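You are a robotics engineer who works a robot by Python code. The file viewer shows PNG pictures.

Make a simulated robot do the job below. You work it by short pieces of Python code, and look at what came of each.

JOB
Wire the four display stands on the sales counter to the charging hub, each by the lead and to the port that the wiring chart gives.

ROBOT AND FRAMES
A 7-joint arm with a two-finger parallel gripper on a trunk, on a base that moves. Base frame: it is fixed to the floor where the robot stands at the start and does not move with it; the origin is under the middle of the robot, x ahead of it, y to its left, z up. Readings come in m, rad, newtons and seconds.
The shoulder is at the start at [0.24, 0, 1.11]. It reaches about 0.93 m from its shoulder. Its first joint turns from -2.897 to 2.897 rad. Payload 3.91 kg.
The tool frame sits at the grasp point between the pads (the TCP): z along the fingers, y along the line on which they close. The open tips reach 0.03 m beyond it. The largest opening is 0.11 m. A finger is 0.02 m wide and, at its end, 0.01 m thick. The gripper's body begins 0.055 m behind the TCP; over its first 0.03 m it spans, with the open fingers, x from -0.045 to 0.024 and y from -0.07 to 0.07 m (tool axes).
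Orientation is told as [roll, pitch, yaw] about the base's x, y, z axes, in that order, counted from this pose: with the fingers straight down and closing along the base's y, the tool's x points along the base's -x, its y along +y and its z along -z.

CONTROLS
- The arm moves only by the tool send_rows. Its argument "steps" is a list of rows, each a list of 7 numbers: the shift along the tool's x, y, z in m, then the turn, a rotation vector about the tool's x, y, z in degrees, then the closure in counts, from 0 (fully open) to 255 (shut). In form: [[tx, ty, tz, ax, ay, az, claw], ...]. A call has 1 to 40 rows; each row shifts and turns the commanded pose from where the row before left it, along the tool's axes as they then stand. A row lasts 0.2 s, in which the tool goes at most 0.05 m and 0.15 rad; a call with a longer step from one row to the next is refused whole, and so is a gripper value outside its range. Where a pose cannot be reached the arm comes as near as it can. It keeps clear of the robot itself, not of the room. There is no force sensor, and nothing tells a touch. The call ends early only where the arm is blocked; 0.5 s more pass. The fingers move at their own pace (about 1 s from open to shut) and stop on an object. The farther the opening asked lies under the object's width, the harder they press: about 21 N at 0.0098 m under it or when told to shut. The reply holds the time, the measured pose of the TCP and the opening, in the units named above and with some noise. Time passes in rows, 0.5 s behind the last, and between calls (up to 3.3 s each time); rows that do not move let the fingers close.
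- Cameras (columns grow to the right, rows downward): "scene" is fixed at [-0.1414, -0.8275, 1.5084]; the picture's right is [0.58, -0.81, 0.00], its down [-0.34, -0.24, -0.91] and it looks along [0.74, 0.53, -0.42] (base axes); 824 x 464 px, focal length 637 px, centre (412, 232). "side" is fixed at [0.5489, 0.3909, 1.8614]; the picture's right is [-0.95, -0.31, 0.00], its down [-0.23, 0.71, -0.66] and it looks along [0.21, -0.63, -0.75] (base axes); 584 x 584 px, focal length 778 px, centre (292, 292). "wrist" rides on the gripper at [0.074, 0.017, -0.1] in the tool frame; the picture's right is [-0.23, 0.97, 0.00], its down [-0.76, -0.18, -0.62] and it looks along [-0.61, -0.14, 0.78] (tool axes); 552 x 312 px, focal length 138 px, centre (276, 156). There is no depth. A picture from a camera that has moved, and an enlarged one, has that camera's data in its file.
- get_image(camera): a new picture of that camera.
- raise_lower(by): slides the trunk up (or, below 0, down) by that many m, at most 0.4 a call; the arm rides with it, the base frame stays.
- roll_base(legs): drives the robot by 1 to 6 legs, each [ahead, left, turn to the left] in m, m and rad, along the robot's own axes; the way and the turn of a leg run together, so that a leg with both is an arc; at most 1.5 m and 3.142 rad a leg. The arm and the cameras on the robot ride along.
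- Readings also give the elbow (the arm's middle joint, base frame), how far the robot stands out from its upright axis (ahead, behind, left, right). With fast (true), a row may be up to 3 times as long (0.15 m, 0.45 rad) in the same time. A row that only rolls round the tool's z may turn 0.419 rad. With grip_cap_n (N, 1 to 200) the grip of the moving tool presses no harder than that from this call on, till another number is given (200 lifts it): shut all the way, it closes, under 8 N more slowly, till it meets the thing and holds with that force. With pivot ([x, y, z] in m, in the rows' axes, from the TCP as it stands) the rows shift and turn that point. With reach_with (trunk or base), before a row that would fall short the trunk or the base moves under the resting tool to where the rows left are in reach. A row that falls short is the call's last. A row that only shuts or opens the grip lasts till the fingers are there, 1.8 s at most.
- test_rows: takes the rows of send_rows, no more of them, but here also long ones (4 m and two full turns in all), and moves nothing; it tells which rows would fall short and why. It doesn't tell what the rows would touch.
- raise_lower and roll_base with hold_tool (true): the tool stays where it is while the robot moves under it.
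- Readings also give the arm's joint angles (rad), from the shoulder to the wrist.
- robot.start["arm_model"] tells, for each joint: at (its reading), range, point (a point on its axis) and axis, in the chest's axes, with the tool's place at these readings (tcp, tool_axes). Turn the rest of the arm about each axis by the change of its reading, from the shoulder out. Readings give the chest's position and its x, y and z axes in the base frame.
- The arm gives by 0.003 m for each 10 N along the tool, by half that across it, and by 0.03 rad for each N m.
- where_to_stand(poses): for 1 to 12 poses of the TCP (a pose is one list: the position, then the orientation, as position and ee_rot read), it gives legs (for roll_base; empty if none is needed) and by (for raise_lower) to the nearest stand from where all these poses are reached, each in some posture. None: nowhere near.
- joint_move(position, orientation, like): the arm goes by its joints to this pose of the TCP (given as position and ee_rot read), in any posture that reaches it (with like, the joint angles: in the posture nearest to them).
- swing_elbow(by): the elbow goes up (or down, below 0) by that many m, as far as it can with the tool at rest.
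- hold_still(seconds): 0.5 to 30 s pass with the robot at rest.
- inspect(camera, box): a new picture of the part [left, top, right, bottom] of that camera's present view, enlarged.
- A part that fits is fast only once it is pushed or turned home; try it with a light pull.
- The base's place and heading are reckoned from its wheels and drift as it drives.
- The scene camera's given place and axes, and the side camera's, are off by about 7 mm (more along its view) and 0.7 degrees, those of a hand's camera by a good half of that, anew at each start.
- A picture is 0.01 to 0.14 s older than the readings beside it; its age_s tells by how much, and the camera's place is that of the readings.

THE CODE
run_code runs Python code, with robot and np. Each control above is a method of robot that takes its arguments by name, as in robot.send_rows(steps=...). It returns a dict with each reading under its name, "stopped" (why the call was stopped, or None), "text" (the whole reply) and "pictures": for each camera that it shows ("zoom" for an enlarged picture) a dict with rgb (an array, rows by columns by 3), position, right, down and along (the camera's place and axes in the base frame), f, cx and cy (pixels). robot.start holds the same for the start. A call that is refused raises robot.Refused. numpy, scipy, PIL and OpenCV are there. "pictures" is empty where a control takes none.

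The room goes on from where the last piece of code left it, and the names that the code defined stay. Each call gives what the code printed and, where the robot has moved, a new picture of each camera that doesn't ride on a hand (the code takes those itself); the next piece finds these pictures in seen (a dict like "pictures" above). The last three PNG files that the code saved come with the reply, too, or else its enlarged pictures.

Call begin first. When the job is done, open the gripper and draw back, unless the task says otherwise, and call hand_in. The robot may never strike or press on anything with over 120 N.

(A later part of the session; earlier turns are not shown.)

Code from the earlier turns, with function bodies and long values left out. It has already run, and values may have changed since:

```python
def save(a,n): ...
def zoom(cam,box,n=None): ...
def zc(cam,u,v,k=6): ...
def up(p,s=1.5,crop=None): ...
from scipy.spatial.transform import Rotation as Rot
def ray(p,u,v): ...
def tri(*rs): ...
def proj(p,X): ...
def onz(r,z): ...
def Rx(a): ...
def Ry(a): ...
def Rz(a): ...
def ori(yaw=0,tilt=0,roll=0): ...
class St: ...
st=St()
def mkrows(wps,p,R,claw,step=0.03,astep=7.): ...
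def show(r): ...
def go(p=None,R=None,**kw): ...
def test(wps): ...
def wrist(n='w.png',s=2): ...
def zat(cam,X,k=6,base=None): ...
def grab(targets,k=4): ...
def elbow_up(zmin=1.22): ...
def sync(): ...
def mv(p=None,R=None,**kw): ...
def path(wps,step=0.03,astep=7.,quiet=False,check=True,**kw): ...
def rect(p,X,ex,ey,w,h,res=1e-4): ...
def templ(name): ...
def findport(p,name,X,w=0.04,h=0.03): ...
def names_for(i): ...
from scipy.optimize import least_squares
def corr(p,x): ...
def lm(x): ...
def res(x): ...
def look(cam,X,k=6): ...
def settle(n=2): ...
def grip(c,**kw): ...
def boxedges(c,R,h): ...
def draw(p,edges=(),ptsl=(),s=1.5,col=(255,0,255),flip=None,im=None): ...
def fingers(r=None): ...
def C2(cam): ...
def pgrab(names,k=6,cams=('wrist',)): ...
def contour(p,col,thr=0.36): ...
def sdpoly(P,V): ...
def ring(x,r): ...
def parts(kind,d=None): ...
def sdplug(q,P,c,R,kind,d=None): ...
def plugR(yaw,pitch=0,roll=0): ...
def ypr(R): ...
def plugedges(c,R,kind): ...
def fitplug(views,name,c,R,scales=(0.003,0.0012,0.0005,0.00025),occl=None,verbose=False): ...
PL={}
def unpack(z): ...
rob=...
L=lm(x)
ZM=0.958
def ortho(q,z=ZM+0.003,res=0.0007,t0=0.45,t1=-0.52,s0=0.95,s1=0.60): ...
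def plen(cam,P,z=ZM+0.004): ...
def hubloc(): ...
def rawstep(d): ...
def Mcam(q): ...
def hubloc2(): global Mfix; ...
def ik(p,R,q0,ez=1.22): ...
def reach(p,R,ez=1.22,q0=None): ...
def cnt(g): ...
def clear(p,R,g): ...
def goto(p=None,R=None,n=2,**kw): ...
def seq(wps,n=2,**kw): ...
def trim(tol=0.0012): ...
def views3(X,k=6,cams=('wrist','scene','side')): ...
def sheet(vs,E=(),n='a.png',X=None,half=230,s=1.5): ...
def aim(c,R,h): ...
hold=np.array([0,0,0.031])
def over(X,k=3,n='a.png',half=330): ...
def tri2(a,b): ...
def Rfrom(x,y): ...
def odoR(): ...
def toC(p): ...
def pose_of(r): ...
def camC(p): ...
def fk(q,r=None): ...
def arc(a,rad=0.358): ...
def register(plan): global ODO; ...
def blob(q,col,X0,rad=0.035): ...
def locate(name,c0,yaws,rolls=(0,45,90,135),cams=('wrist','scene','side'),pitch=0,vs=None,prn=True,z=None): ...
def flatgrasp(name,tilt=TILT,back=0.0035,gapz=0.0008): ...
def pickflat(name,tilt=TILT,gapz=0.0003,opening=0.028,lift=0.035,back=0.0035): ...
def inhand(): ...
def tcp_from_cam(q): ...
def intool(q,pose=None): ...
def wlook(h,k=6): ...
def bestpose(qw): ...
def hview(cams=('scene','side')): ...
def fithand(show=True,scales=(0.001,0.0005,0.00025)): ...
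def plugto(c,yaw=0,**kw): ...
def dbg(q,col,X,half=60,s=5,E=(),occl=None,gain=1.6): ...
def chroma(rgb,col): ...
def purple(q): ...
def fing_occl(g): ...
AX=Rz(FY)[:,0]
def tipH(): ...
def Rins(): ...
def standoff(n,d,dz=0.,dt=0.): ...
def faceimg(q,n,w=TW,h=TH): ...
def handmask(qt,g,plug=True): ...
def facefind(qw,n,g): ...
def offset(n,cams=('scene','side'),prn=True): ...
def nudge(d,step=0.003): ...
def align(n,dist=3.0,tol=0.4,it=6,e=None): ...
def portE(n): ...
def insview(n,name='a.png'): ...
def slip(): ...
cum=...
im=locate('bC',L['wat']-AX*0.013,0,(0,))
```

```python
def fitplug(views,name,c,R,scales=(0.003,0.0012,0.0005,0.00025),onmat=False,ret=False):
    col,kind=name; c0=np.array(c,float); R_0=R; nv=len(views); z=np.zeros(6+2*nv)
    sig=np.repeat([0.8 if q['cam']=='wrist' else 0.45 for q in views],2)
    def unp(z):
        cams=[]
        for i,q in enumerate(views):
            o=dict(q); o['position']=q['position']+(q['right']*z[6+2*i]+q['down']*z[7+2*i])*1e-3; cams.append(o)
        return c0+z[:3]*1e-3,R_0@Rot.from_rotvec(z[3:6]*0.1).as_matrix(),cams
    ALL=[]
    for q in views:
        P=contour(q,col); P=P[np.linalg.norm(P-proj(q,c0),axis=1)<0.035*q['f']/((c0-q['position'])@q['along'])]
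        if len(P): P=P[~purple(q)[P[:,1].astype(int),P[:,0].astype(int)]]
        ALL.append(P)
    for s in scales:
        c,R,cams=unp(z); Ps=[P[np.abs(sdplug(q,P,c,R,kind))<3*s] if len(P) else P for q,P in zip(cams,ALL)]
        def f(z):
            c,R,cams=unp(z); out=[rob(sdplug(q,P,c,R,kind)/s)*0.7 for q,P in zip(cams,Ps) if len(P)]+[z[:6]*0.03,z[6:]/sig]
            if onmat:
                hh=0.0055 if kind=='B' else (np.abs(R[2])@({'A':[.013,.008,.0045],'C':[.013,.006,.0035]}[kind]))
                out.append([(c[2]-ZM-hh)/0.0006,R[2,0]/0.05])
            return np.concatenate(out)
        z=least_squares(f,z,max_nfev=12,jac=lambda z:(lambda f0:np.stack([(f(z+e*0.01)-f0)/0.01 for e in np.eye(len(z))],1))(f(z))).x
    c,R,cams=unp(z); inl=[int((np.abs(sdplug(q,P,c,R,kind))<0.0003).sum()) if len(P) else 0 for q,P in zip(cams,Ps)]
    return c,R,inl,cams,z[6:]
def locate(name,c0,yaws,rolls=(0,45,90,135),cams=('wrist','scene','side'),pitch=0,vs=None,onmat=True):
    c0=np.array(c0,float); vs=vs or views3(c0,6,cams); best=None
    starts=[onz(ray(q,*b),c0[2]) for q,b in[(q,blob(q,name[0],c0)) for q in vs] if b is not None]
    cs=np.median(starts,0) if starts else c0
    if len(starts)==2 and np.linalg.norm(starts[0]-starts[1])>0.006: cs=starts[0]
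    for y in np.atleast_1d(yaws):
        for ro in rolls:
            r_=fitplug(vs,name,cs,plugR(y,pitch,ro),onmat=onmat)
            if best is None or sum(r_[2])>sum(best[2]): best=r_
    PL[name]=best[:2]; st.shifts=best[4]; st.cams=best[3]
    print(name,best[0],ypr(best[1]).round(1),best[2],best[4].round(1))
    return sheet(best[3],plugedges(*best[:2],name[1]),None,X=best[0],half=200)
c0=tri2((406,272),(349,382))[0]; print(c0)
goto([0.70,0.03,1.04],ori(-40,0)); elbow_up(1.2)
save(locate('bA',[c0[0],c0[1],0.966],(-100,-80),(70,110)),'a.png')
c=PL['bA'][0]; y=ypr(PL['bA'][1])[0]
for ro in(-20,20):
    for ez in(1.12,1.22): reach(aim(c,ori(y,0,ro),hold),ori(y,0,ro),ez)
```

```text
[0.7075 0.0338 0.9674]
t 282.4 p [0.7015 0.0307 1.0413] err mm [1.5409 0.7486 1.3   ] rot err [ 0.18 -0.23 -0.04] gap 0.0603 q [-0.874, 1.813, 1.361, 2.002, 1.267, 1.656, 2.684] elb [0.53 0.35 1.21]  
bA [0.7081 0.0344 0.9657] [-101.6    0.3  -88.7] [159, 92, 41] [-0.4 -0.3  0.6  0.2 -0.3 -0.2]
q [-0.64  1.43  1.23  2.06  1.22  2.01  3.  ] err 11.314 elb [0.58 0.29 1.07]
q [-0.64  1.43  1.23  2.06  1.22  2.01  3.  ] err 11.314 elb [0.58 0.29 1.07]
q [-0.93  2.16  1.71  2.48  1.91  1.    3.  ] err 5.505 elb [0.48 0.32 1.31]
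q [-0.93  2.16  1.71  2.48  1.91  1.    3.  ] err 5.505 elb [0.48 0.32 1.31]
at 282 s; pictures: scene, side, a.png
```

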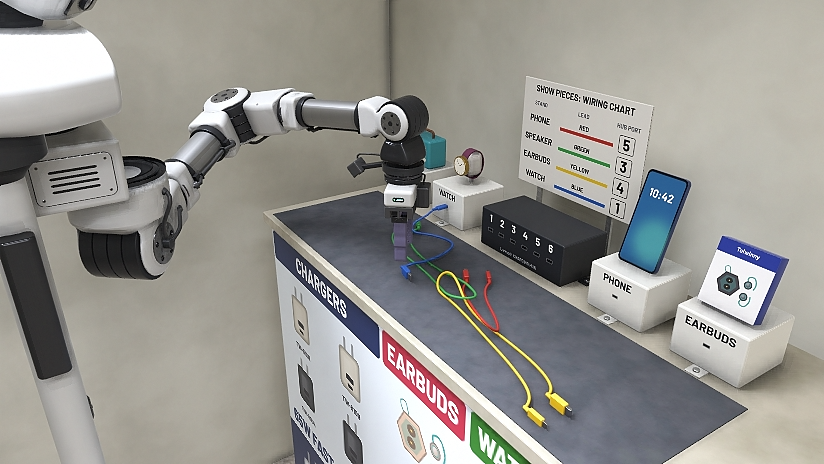

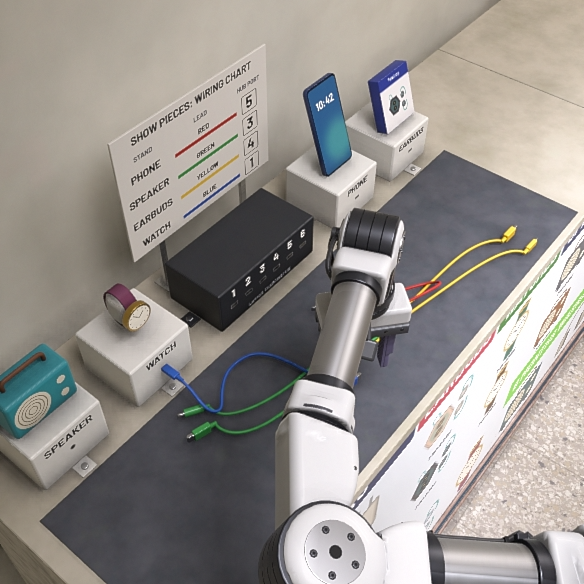

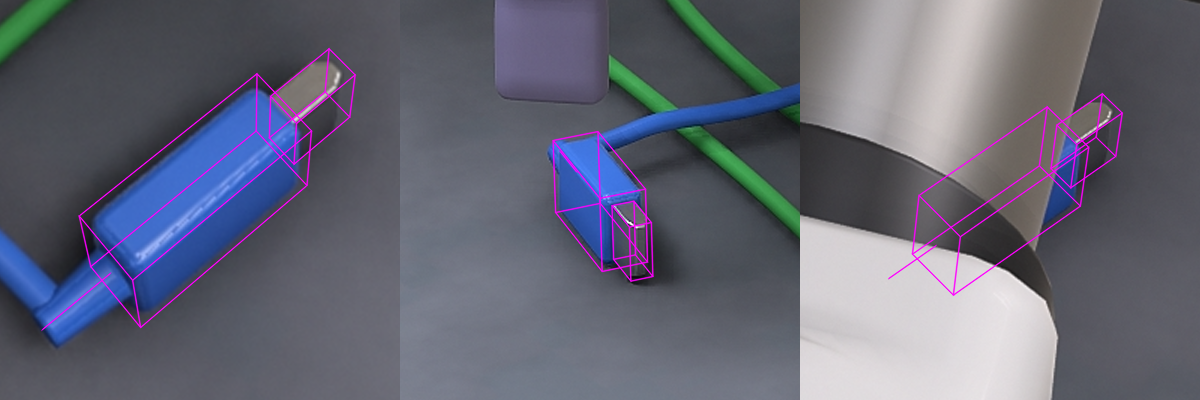

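```python
def carry(name,dest,dyaw,rev,lift=0.035,via=(),depth=0.028):
    "move an upright plug by its wide faces"
    c,Rp=PL[name]; y,_,ro=ypr(Rp); lean=(90-ro) if ro>0 else (-90-ro)   # >0: top leans to the plug's left
    gy=y+(180 if rev else 0); gr=lean if rev else -lean
    if abs(gr)<8 or name[1]=='B': gr=0
    R=ori(gy,0,gr); h=np.array([0,0,depth if name[1]=='A' else 0.027]); pg=aim(c,R,h); print(clear(pg,R,0.02))
    if pg[2]<0: return
    grip(cnt(0.021)); goto(pg+[0,0,0.03],R); elbow_up(1.2); trim(); goto(pg,R,step=0.008); grip(255)
    goto(st.p+[0,0,lift],step=0.012,quiet=True)
    R2=ori(dyaw+(180 if rev else 0),0,0); p2=aim([dest[0],dest[1],ZM+{'A':0.0085,'C':0.0065,'B':0.006}[name[1]]],R2,h)
    seq([(aim(v[0],ori(v[1]+(180 if rev else 0)),h),ori(v[1]+(180 if rev else 0))) for v in via]+[(p2+[0,0,lift],R2)],step=0.02,astep=6); trim()
    goto(p2,R2,step=0.008); grip(cnt(0.018)); goto(st.p+[0,0,0.04],step=0.012,quiet=True)
goto([0.71,0.034,1.04],ori(20,0))
carry('bA',(0.825,0.06),-5,True)
goto([0.80,0.06,1.05],ori(90,0)); goto([0.815,0.06,1.03],ori(0,0)); elbow_up(1.2); grip(cnt(0.04))
save(locate('bA',[0.825,0.06,0.966],(-25,0,25),(60,90,120)),'a.png')
```

```text
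t 284.8 p [0.7121 0.0321 1.0403] err mm [ 2.0505 -1.8778  0.3   ] rot err [0.23 0.02 0.17] gap 0.0603 q [-0.881, 1.915, 1.428, 1.967, 1.203, 1.567, 1.689] elb [0.52 0.34 1.23]  
[  5.7  90.7 115.7]
gap 0.0209
t 288.1 p [0.7088 0.0328 1.0229] err mm [ 0.7119 -1.6214 -0.7671] rot err [0.1  0.21 0.11] gap 0.0209 q [-0.885, 1.894, 1.461, 1.986, 1.229, 1.543, 0.667] elb [0.52 0.34 1.23]  
t 288.8 p [0.709  0.0355 1.0249] err mm [0.9679 1.0497 1.2329] rot err [-0.16 -0.2   0.11] gap 0.0209 q [-0.895, 1.894, 1.454, 1.995, 1.232, 1.538, 0.668] elb [0.52 0.34 1.23]  
t 290.1 p [0.7089 0.0349 0.9973] err mm [0.7746 0.4392 3.6329] rot err [-0.16 -0.2   0.11] gap 0.0209 q [-0.89, 1.861, 1.51, 2.019, 1.285, 1.497, 0.653] elb [0.52 0.35 1.22]  
gap 0.008
t 295.9 p [0.8252 0.0622 1.0287] err mm [ 0.2237  2.1567 -0.8   ] rot err [ 0.05 -0.12 -0.07] gap 0.008 q [-0.728, 1.906, 1.593, 1.56, 1.239, 1.552, -0.726] elb [0.55 0.3  1.23]  
t 296.6 p [0.8256 0.0593 1.0312] err mm [ 0.5781 -0.7076  1.7   ] rot err [ 0.04 -0.23 -0.07] gap 0.008 q [-0.728, 1.908, 1.592, 1.562, 1.237, 1.553, -0.73] elb [0.55 0.3  1.23]  
t 298.1 p [0.8239 0.0608 0.9956] err mm [-1.0745  0.7986  1.1   ] rot err [ 0.04 -0.23 -0.07] gap 0.008 q [-0.733, 1.868, 1.634, 1.597, 1.279, 1.503, -0.745] elb [0.56 0.31 1.21]  
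gap 0.0178
t 303.3 p [0.801  0.0581 1.0494] err mm [ 0.9748 -1.9433 -0.6   ] rot err [0.23 0.   0.02] gap 0.0178 q [-0.768, 1.829, 1.443, 1.641, 1.306, 1.681, 0.675] elb [0.55 0.32 1.21]  
t 306.4 p [0.8162 0.058  1.0327] err mm [ 1.2028 -1.9654  2.7   ] rot err [-0.06 -0.    0.12] gap 0.0178 q [-0.731, 1.721, 1.395, 1.599, 1.414, 1.738, 2.253] elb [0.56 0.31 1.17]  
gap 0.0401
bA [0.8211 0.0594 0.9652] [-19.1  -0.3 -88.1] [163, 175, 0] [ 1.4 -0.5  0.6 -0.3  0.   0. ]
at 309 s; pictures: scene, side, a.png
```

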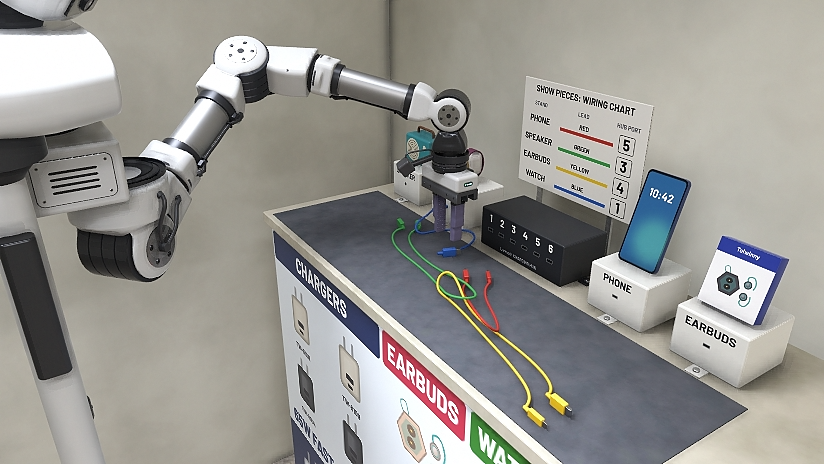

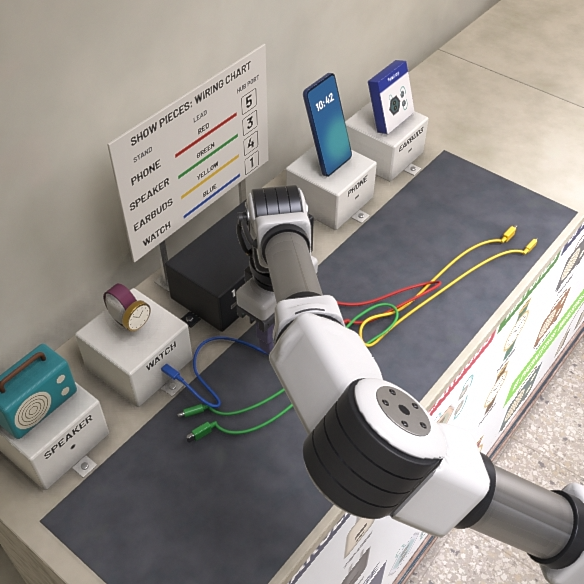

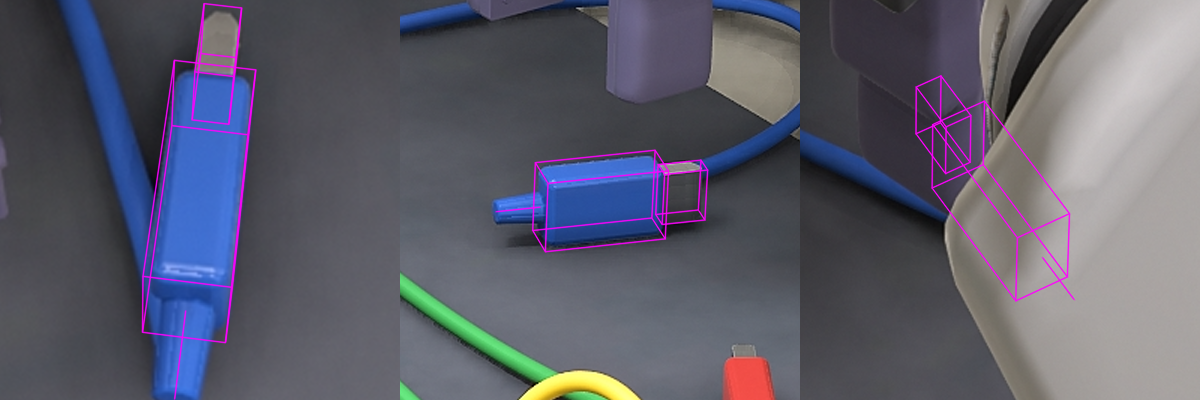

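```python
c,Rp=PL['bA']; y=ypr(Rp)[0]; h=np.array([0,0,0.031])
goto([0.80,0.06,1.05],ori(90,0)); R=ori(y+180,0); pg=aim(c,R,h)
grip(cnt(0.019)); goto(pg+[0,0,0.025],R); elbow_up(1.2); trim(); goto(pg,R,step=0.008); grip(255)
goto(st.p+[0,0,0.045],step=0.012,quiet=True)
def W(s,t,z,y): return aim([s,t,z],ori(y+180),h),ori(y+180)
seq([W(0.74,0.03,1.02,-90),W(0.645,0.0,1.0,-140)],step=0.02,astep=6)
im1=over([0.76,0.09,0.98],2.5,None)
seq([W(0.635,-0.01,0.995,-90),W(0.69,0.0,1.0,-20),W(0.76,0.02,1.0,5),W(0.825,0.05,0.995,5)],step=0.02,astep=6)
im2=over([0.76,0.09,0.98],2.5,None); save(np.vstack([im1,im2]),'a.png')
```

```text
t 311.6 p [0.8008 0.0583 1.0507] err mm [ 0.7736 -1.6994  0.7   ] rot err [ 0.23 -0.17 -0.04] gap 0.0401 q [-0.773, 1.902, 1.51, 1.642, 1.241, 1.607, 0.696] elb [0.54 0.31 1.23]  
gap 0.0188
t 315.1 p [0.8221 0.0566 1.0212] err mm [ 1.07   -2.8088  0.0392] rot err [ 0.16 -0.06  0.22] gap 0.0188 q [-0.728, 1.913, 1.616, 1.576, 1.229, 1.529, -0.492] elb [0.55 0.3  1.23]  
t 315.8 p [0.8215 0.0605 1.0217] err mm [0.4131 1.1178 0.5392] rot err [ 0.14 -0.11  0.1 ] gap 0.0188 q [-0.735, 1.913, 1.614, 1.583, 1.229, 1.527, -0.489] elb [0.56 0.3  1.23]  
t 317.1 p [0.8217 0.0601 0.9983] err mm [0.6863 0.6873 2.1392] rot err [ 0.22  0.11 -0.07] gap 0.0188 q [-0.731, 1.885, 1.644, 1.599, 1.257, 1.496, -0.501] elb [0.56 0.3  1.22]  
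gap 0.0079
t 324.1 p [0.644  0.0038 1.0327] err mm [-1.0293  3.8302  1.7   ] rot err [ 0.03 -0.12 -0.06] gap 0.0079 q [-0.859, 1.77, 1.309, 2.171, 1.258, 1.669, 1.1] elb [0.53 0.35 1.19]  
t 330.6 p [0.8243 0.0511 1.0263] err mm [-0.6565  1.0994  0.3   ] rot err [-0.12  0.1  -0.1 ] gap 0.0079 q [-0.712, 1.852, 1.541, 1.564, 1.288, 1.6, -0.934] elb [0.56 0.3  1.21]
at 331 s; pictures: scene, side, a.png
```

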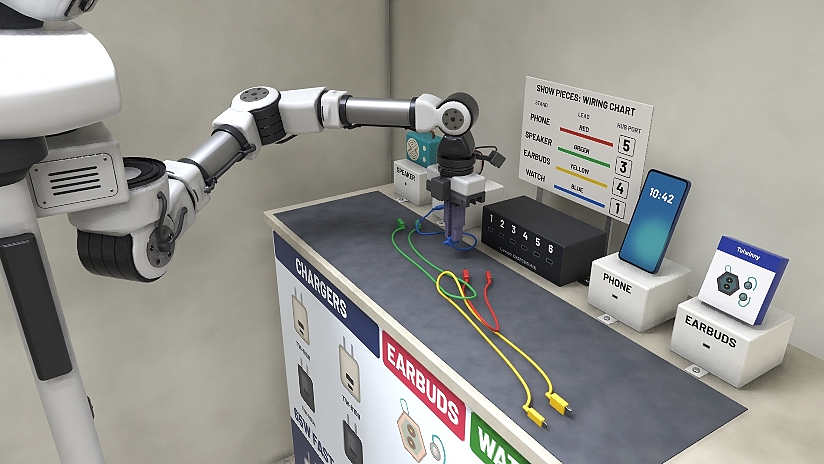

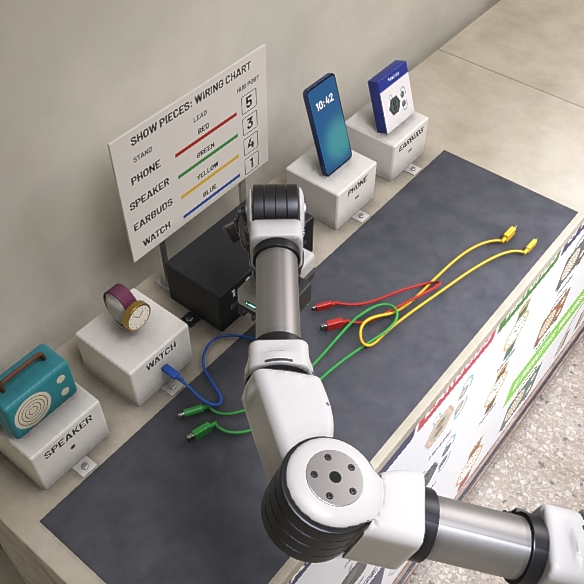

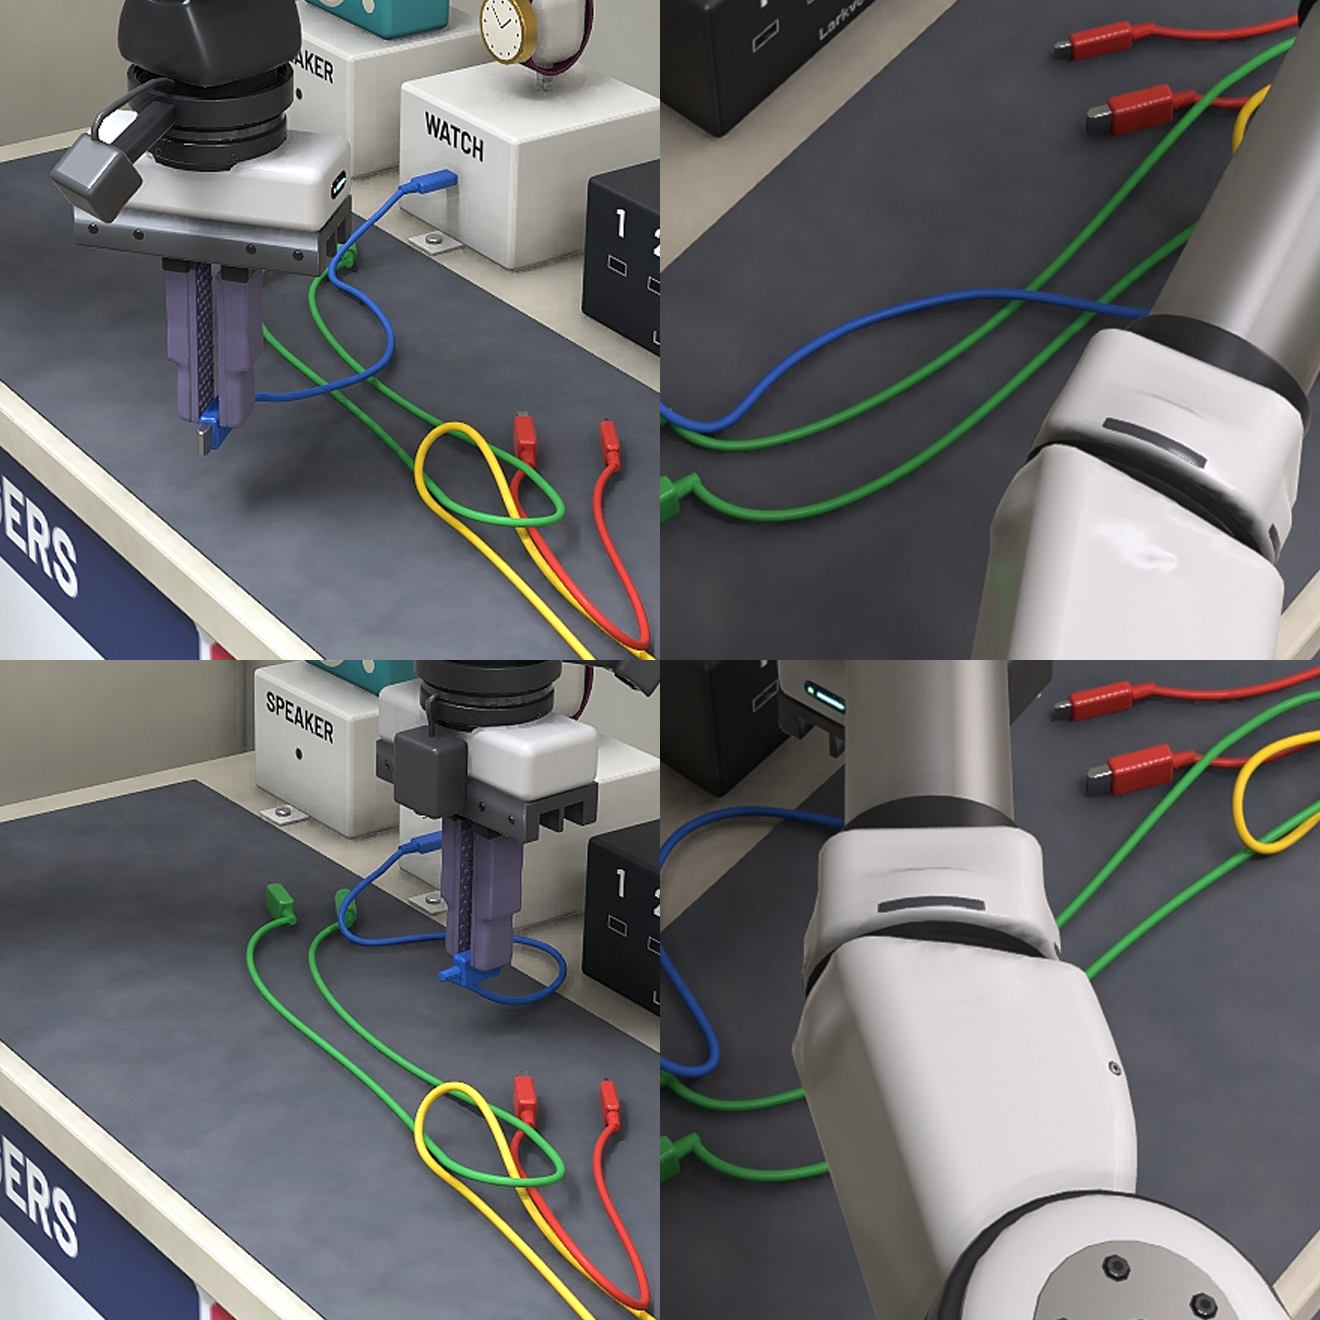

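```python
for yy in(-50,-40,-30):
    print(yy,end=' '); reach(aim([0.665,-0.005,0.966],ori(yy,0,-22),hold),ori(yy,0,-22),1.22,np.array([-0.8,1.9,1.4,2,1.2,1.6,2.7]))
seq([W(0.76,0.02,1.005,0),W(0.665,-0.005,1.0,-38)],step=0.02,astep=6); elbow_up(1.2); trim()
goto(*W(0.665,-0.005,0.9665,-38),step=0.008); grip(cnt(0.018)); goto(st.p+[0,0,0.045],step=0.012,quiet=True)
goto([0.66,0.0,1.05],ori(50,0)); goto([0.66,0.0,1.03],ori(-35,0)); elbow_up(1.2); grip(cnt(0.04))
save(locate('bA',[0.665,-0.005,0.966],(-60,-38),(70,110)),'a.png')
```

```text
-50 q [-0.89  1.83  1.54  1.95  0.94  1.44  3.  ] err 0.0 elb [0.52 0.35 1.2 ]
-40 q [-0.93  1.88  1.57  1.99  0.91  1.33  2.87] err 0.0 elb [0.51 0.35 1.22]
-30 q [-0.97  1.88  1.55  2.04  0.94  1.27  2.7 ] err 0.0 elb [0.5  0.36 1.22]
t 333.3 p [ 0.6643 -0.0044  1.0324] err mm [-0.7036  0.5922  1.4   ] rot err [-0.13 -0.26 -0.19] gap 0.0079 q [-0.834, 1.827, 1.36, 2.107, 1.246, 1.613, -0.63] elb [0.53 0.33 1.21]  
t 334.0 p [ 0.666  -0.0047  1.03  ] err mm [ 1.0198  0.2922 -1.    ] rot err [ 0.14  0.18 -0.19] gap 0.0079 q [-0.827, 1.827, 1.368, 2.1, 1.244, 1.616, -0.628] elb [0.54 0.33 1.21]  
t 335.5 p [ 0.6641 -0.0045  0.9983] err mm [-0.8902  0.5202  0.8   ] rot err [ 0.23  0.11 -0.19] gap 0.0079 q [-0.827, 1.794, 1.433, 2.133, 1.307, 1.571, -0.644] elb [0.54 0.34 1.19]  
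gap 0.0181
t 341.0 p [0.6614 0.0014 1.0483] err mm [ 1.3977  1.4409 -1.7   ] rot err [0.03 0.12 0.08] gap 0.0181 q [-0.827, 1.756, 1.278, 2.105, 1.257, 1.724, 0.948] elb [0.54 0.34 1.19]  
t 344.4 p [ 0.6607 -0.001   1.0298] err mm [ 0.7178 -0.9649 -0.2   ] rot err [0.1  0.14 0.11] gap 0.0181 q [-0.829, 1.751, 1.318, 2.119, 1.283, 1.689, 2.429] elb [0.54 0.34 1.18]  
gap 0.0399
bA [ 0.6645 -0.0013  0.9657] [-60.5  -0.8 -89.1] [188, 132, 0] [ 0.1 -1.2  1.   0.   0.   0. ]
at 346 s; pictures: scene, side, a.png
```

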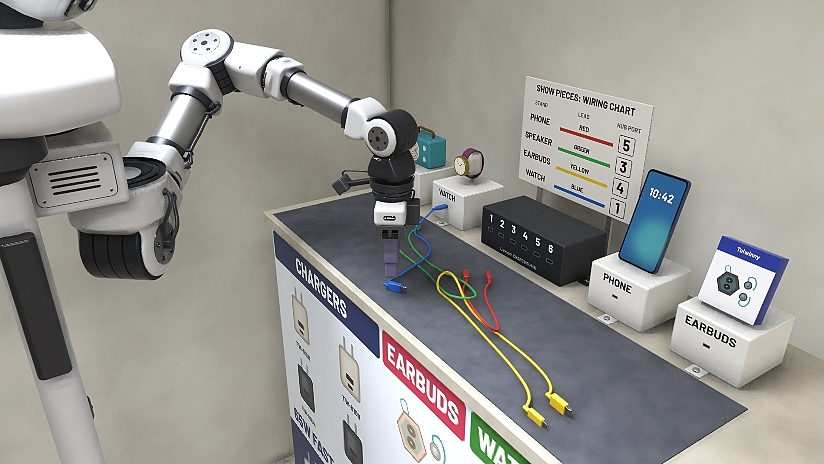

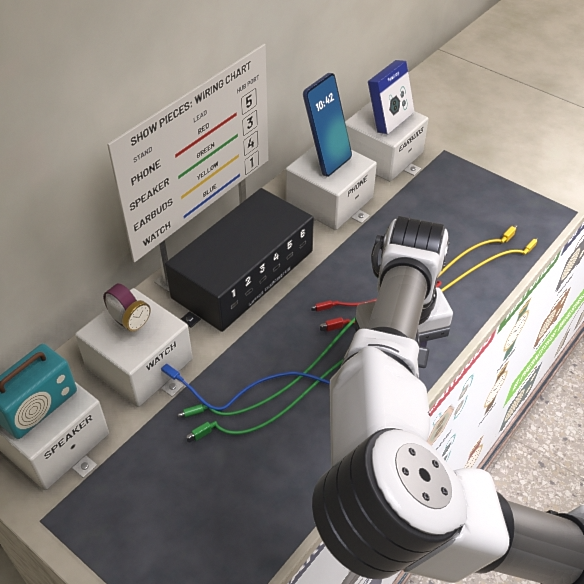

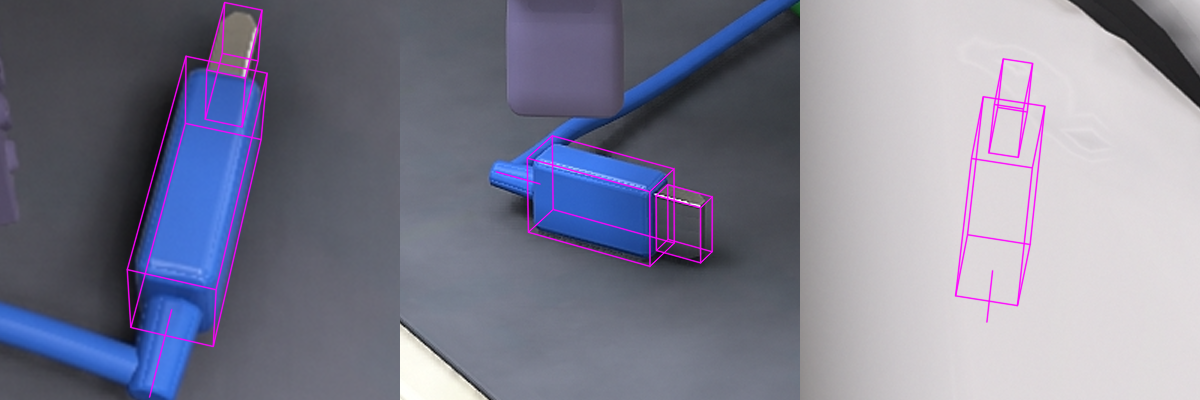

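```python
print(onz(ray(C2('scene'),285,458),0.0), onz(ray(C2('scene'),285,458),0.08))
p=zoom('scene',[200,380,350,464],'a.png')
o,d=ray(C2('scene'),390,100)
for s_ in(1.08,1.12,1.2): print(o+d*(s_-o[0])/d[0])
print(tri2((392,183.5),(0,495)) , onz(ray(C2('side'),440,52),0.956), onz(ray(C2('side'),500,0),0.956))
c=PL['bA'][0]
for dx,dy in((0,0),(0,0.06),(0,0.1),(0.05,0.05),(0.05,0.1)):
    for ro in(-22,22):
        R=ori(-60.5,0,ro); print(dx,dy,ro,end=' '); reach(aim(c-[dx,dy,0],R,hold),R,1.22,np.array([-0.8,1.9,1.4,2,1.2,1.6,2.7]))
```

```text
[0.6716 0.7101 0.    ] [0.6451 0.6289 0.08  ]
[1.08   0.7077 1.0995]
[1.12   0.7749 1.0817]
[1.2    0.9093 1.046 ]
(array([0.9345, 0.4487, 0.9651]), [0.0068, 0.0068]) [ 1.0736 -0.7842  0.956 ] [ 1.0859 -1.0637  0.956 ]
0 0 -22 q [-0.8   1.49  1.31  1.92  1.17  1.81  3.  ] err 0.003 elb [0.55 0.33 1.09]
0 0 22 q [-0.77  1.87  1.46  2.33  1.61  1.63  2.63] err 0.0 elb [0.55 0.31 1.22]
0 0.06 -22 q [-0.7   1.7   1.47  1.88  1.04  1.58  3.  ] err 0.001 elb [0.57 0.3  1.16]
0 0.06 22 q [-0.57  1.88  1.49  2.24  1.6   1.66  2.53] err 0.0 elb [0.58 0.26 1.22]
0 0.1 -22 q [-0.6   1.8   1.55  1.84  0.96  1.47  3.  ] err 0.0 elb [0.59 0.27 1.19]
0 0.1 22 q [-0.44  1.88  1.51  2.17  1.59  1.68  2.49] err 0.0 elb [0.6  0.21 1.22]
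0.05 0.05 -22 q [-0.8   1.85  1.53  2.06  0.92  1.41  3.  ] err 0.0 elb [0.54 0.32 1.21]
0.05 0.05 22 q [-0.59  1.87  1.44  2.39  1.55  1.7   2.41] err 0.0 elb [0.58 0.26 1.22]
0.05 0.1 -22 q [-0.66  1.88  1.57  2.01  0.91  1.36  2.94] err 0.0 elb [0.57 0.28 1.22]
0.05 0.1 22 q [-0.42  1.87  1.47  2.29  1.55  1.72  2.35] err 0.0 elb [0.6  0.21 1.22]
at 346 s; pictures: a.png
```

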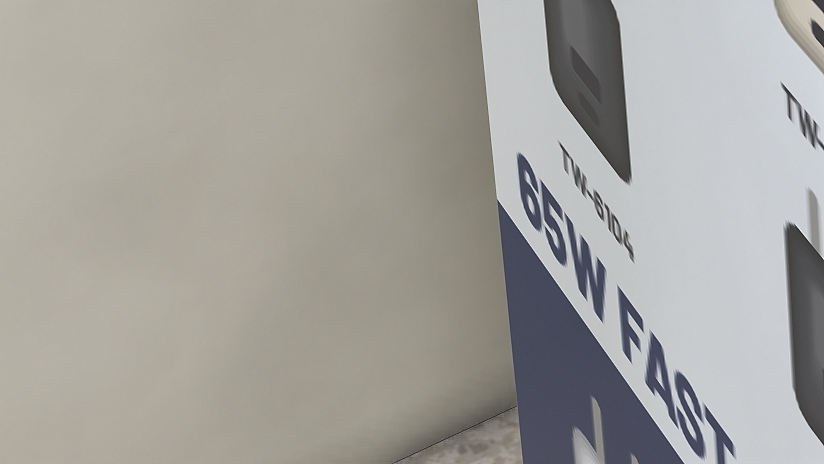

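```python
def drive(dx,dy):
    r=robot.roll_base(legs=[[dx,dy,0]]); st.last=r; sync(); print(r['stopped'],'shoulder',fk(r['joint angles'])[2][1],'tcp',st.p,r['robot x, y, heading'])
    if 'cut short' in r['text'] or r['stopped']: print(r['text'])
goto([0.70,-0.03,1.07],ori(-10,0)); drive(0.05,0.10)
grip(0)
register([([0.83,-0.02,1.05],ori(15,20),['h2','h3','h4']),([0.83,0.04,1.05],ori(-10,20),['h1','h2','h3']),([0.80,0.02,1.06],ori(0,20),['h1','h2','h3','h4'])])
goto([0.66,0.0,1.03],ori(-55,0)); elbow_up(1.2); grip(cnt(0.04))
save(locate('bA',[0.665,-0.002,0.966],(-60,),(90,)),'a.png')
```

```text
t 347.7 p [ 0.6999 -0.0296  1.0689] err mm [-0.0628  0.4314 -1.1   ] rot err [0.11 0.27 0.26] gap 0.0399 q [-0.75, 2.03, 1.443, 1.925, 1.093, 1.525, 2.126] elb [0.54 0.3  1.28]  
None shoulder [0.3292 0.1959 1.1105] tcp [0.7499 0.0699 1.07  ] [0.1496, 0.1504, -0.357]
gap 0.1099
h2 0.81 [ 0.  -1.7  1.3] | h3 0.8 [ 0.  -1.6  1.3] | h4 0.79 [ 0.  -1.3  1.3] | 
h1 0.82 [ 0.  -1.5  1.5] | h2 0.82 [ 0.  -1.4  1.5] | h3 0.81 [ 0.  -1.3  1.6] | 
h1 0.79 [ 0.  -1.1  1.9] | h2 0.79 [ 0.  -0.9  1.9] | h3 0.79 [ 0.  -0.5  1.9] | h4 0.77 [ 0.  -0.3  1.8] | 
change [-2.1914  1.5368] 0.0007066322258935129 rms 0.1856523832755105
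t 358.0 p [0.6594 0.0006 1.0295] err mm [-0.6179  0.5782 -0.5   ] rot err [0.01 0.29 0.12] gap 0.1099 q [-0.565, 1.778, 1.333, 2.143, 1.264, 1.651, 2.498] elb [0.64 0.36 1.19]  
gap 0.0399
bA [ 0.6637 -0.0017  0.9657] [-61.7  -0.3  88.7] [152, 128, 162] [ 0.2 -0.3  0.6  0.5 -0.3 -0.2]
at 361 s; pictures: scene, side, a.png
```

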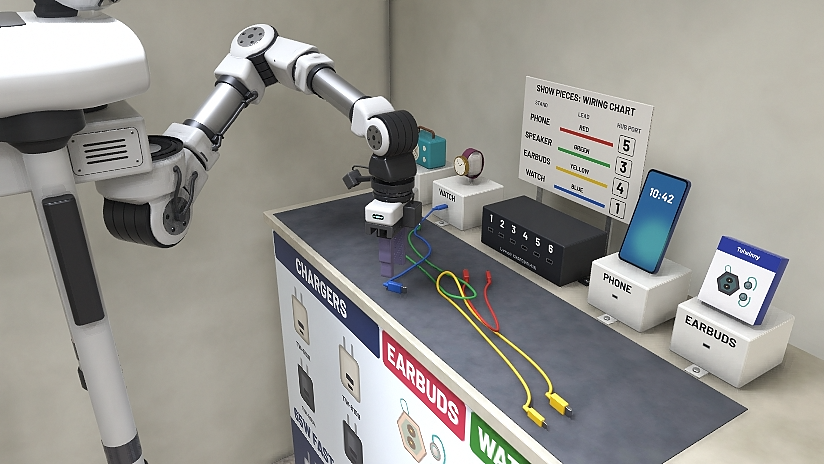

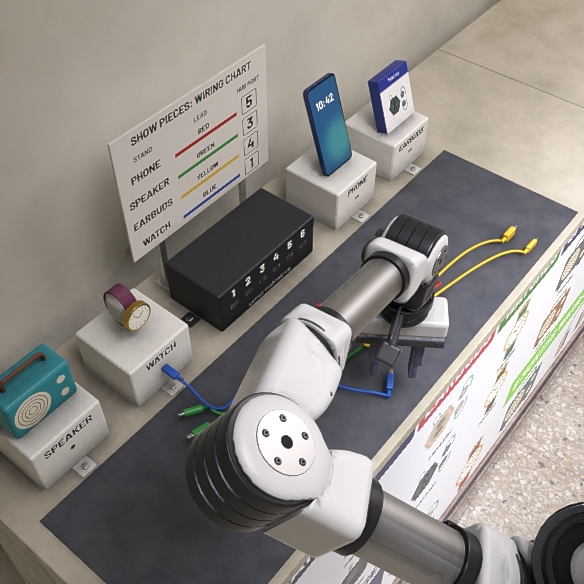

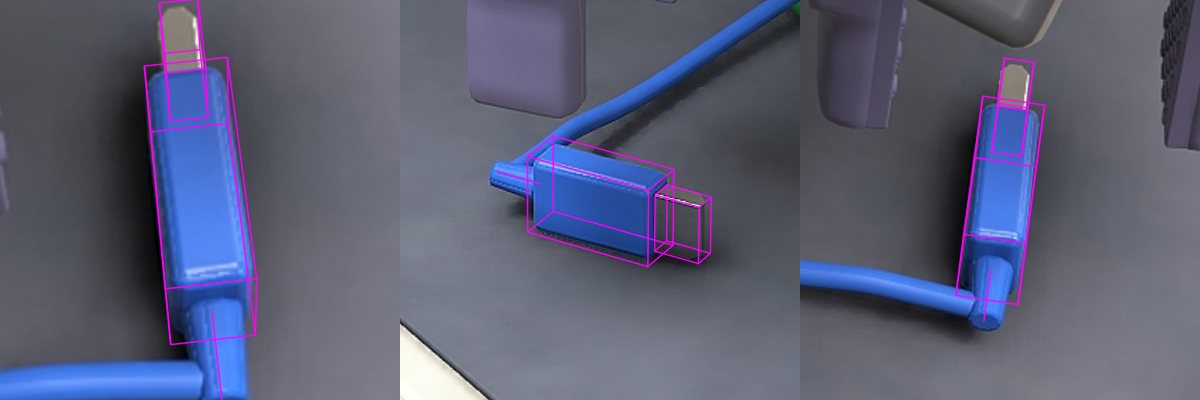

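```python
WH={'A':(0.016,0.009),'C':(0.012,0.007)}
class RG: pass
def rg_setup(name,side,theta=22,extra=0.004,afrac=0.5,back=0.001,yaw=None):
    "side=+1: plug falls to its left, -1: to its right"
    c,Rp=PL[name]; y=ypr(Rp)[0] if yaw is None else yaw; w,h_=WH[name[1]]
    RG.name=name; RG.y=y; RG.u=Rz(y)[:,1]*side; RG.R=ori(y,0,theta*side); RG.g=w+extra; RG.E=np.array([0,side*RG.g/2,0.03]); RG.side=side; RG.theta=theta
    RG.piv=np.array([c[0],c[1],ZM])+RG.u*h_/2-Rz(y)[:,0]*back; RG.a=h_*afrac; RG.rho=np.hypot(w,RG.a); RG.al0=-np.degrees(np.arctan2(RG.a,w))
def rg_pose(phi,delta):
    al=np.radians(RG.al0+phi); E=RG.piv+(RG.rho-delta)*(np.sin(al)*RG.u+np.cos(al)*np.array([0,0,1.])); return E-RG.R@RG.E,RG.R
def rg_view(E=()):
    X=RG.piv+[0,0,0.009]; return sheet([look(c,X,6) for c in('wrist','scene','side')],E,None,X=X,half=200)
rg_setup('bA',-1); grip(cnt(RG.g))
p,R=rg_pose(0,0); goto(p+[0,0,0.015],R,astep=5); trim(); goto(p+[0,0,0.003],R,step=0.006); trim(0.0008)
ims=[rg_view()]
goto(*rg_pose(0,0.002),step=0.002); ims.append(rg_view())
seq([rg_pose(f,0.002) for f in(10,20,30)],step=0.003); ims.append(rg_view())
save(np.vstack(ims),'a.png')
```

```text
gap 0.0199
t 362.8 p [0.681  0.0089 1.0111] err mm [-0.223  -0.0091 -1.9694] rot err [-0.13 -0.    0.18] gap 0.0199 q [-0.646, 1.747, 1.447, 1.967, 0.986, 1.518, 2.892] elb [0.63 0.39 1.18]  
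t 363.5 p [0.6821 0.0081 1.0138] err mm [ 0.8619 -0.8769  0.7306] rot err [-0.    0.    0.12] gap 0.0199 q [-0.644, 1.751, 1.445, 1.962, 0.984, 1.522, 2.892] elb [0.63 0.39 1.18]  
t 364.4 p [0.683  0.0085 1.0007] err mm [ 1.759  -0.4237 -0.3694] rot err [-0.    0.    0.18] gap 0.0199 q [-0.644, 1.733, 1.464, 1.97, 1.007, 1.508, 2.894] elb [0.63 0.39 1.17]  
t 365.1 p [0.6807 0.0092 1.0014] err mm [-0.5535  0.2921  0.3306] rot err [-0.03  0.05 -0.39] gap 0.0199 q [-0.644, 1.733, 1.464, 1.972, 1.007, 1.511, 2.899] elb [0.63 0.39 1.17]  
t 366.2 p [0.6812 0.0094 0.9977] err mm [0.3895 0.7291 1.5559] rot err [-0.03  0.05 -0.39] gap 0.0202 q [-0.646, 1.726, 1.471, 1.977, 1.014, 1.504, 2.899] elb [0.63 0.38 1.17]  
t 367.3 p [0.672  0.0054 0.9955] err mm [-2.1366  0.351  -0.7378] rot err [ 0.1  -0.07 -0.4 ] gap 0.0201 q [-0.642, 1.728, 1.47, 2.0, 1.016, 1.494, 2.876] elb [0.63 0.38 1.17]
at 367 s; pictures: scene, side, a.png
```

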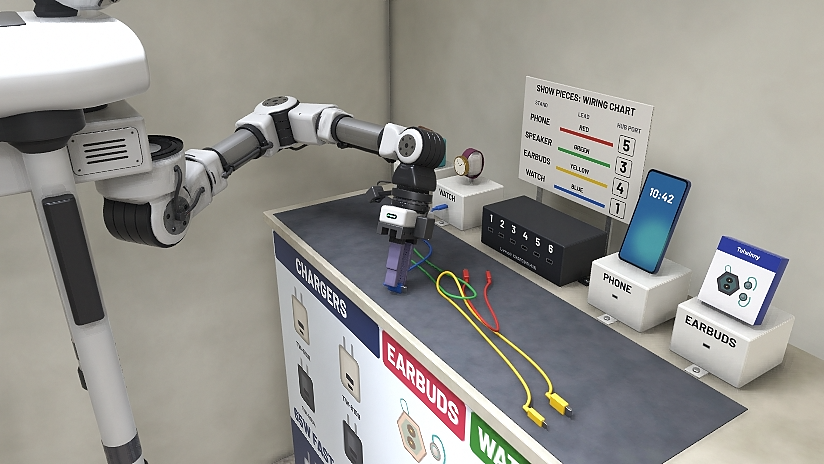

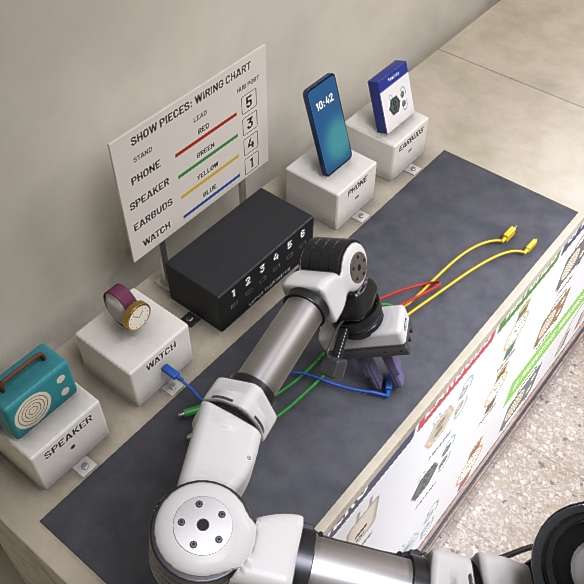

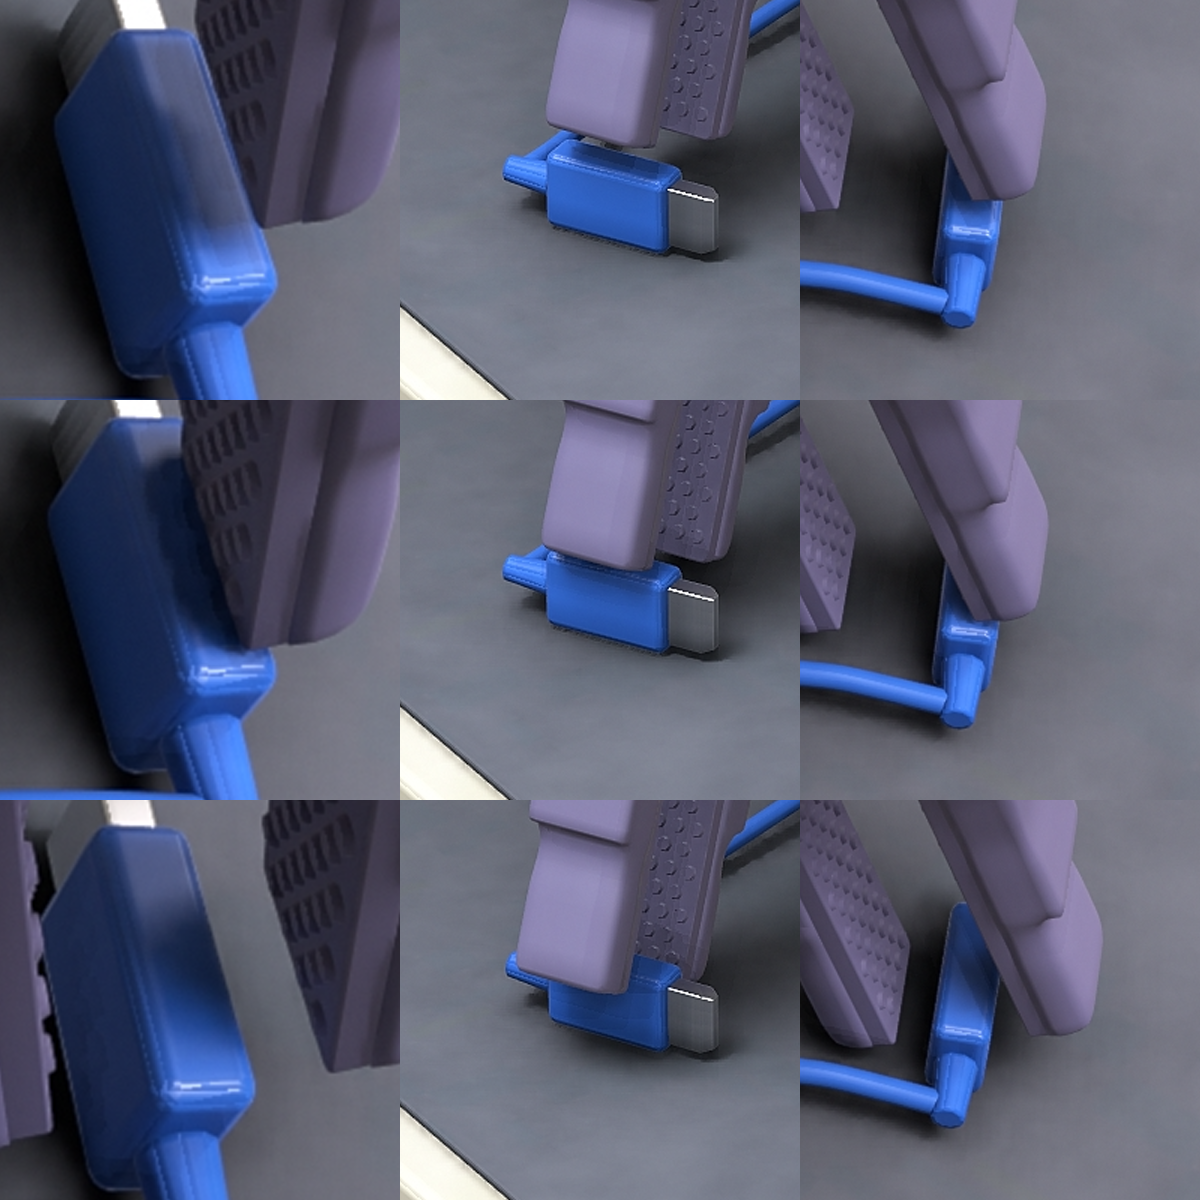

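```python
goto(st.p+[0,0,0.012],step=0.004)
im=locate('bA',PL['bA'][0],(-60,),(90,))
rg_setup('bA',-1,afrac=0.7)
p,R=rg_pose(0,0); goto(p+[0,0,0.002],R,step=0.004)
def toolfingers(g):
    E=[]
    for sg in(-1,1): E+=boxedges([0,sg*(g/2+0.005),0.015],np.eye(3),[0.01,0.005,0.015])
    return E
def relE():
    "E relative to the plug's pivot (along u, z) from the wrist view and the reading"
    c,Rp=PL[RG.name]; q=look('wrist',c,6); r_=fitplug([q],RG.name,c,Rp,scales=(0.0012,0.0005,0.00025),onmat=True)
    p,R=tcp_from_cam(q); d=r_[0]-c-(r_[3][0]['position']-q['position']); E=p+R@RG.E-d-RG.piv
    p1,R1=pose_of(st.last); E1=p1+R1@RG.E-RG.piv
    print('E by camera',round(E@RG.u*1e3,1),round(E[2]*1e3,1),'by reading',round(E1@RG.u*1e3,1),round(E1[2]*1e3,1),'aim',round((st.p+st.R@RG.E-RG.piv)@RG.u*1e3,1),round((st.p+st.R@RG.E-RG.piv)[2]*1e3,1),'roll',ypr(r_[1]).round(1)); return q
q=relE()
a=draw(intool(q),toolfingers(st.last['finger_gap']),s=2.5)
save(a,'a.png'); save(rg_view(fingers()+plugedges(*PL['bA'],'A')),'b.png')
```

```text
t 368.4 p [0.6716 0.0051 1.0094] err mm [-2.5311 -0.0155  1.1622] rot err [-0.06  0.1  -0.17] gap 0.0201 q [-0.641, 1.74, 1.445, 1.993, 0.995, 1.51, 2.869] elb [0.63 0.39 1.17]  
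bA [ 0.6641 -0.0007  0.9658] [-62.4  -1.1  89.7] [137, 116, 167] [ 0.7  1.   0.2  0.3  0.  -0. ]
t 369.7 p [0.6825 0.0114 1.0007] err mm [-0.8607  0.9266  0.6306] rot err [-0.03  0.18 -0.09] gap 0.0201 q [-0.646, 1.724, 1.461, 1.97, 1.011, 1.522, 2.908] elb [0.63 0.39 1.17]  
E by camera -4.6 18.5 by reading -5.9 18.7 aim -6.3 18.0 roll [-63.9  -3.3  86.5]
at 370 s; pictures: scene, side, a.png, b.png
```

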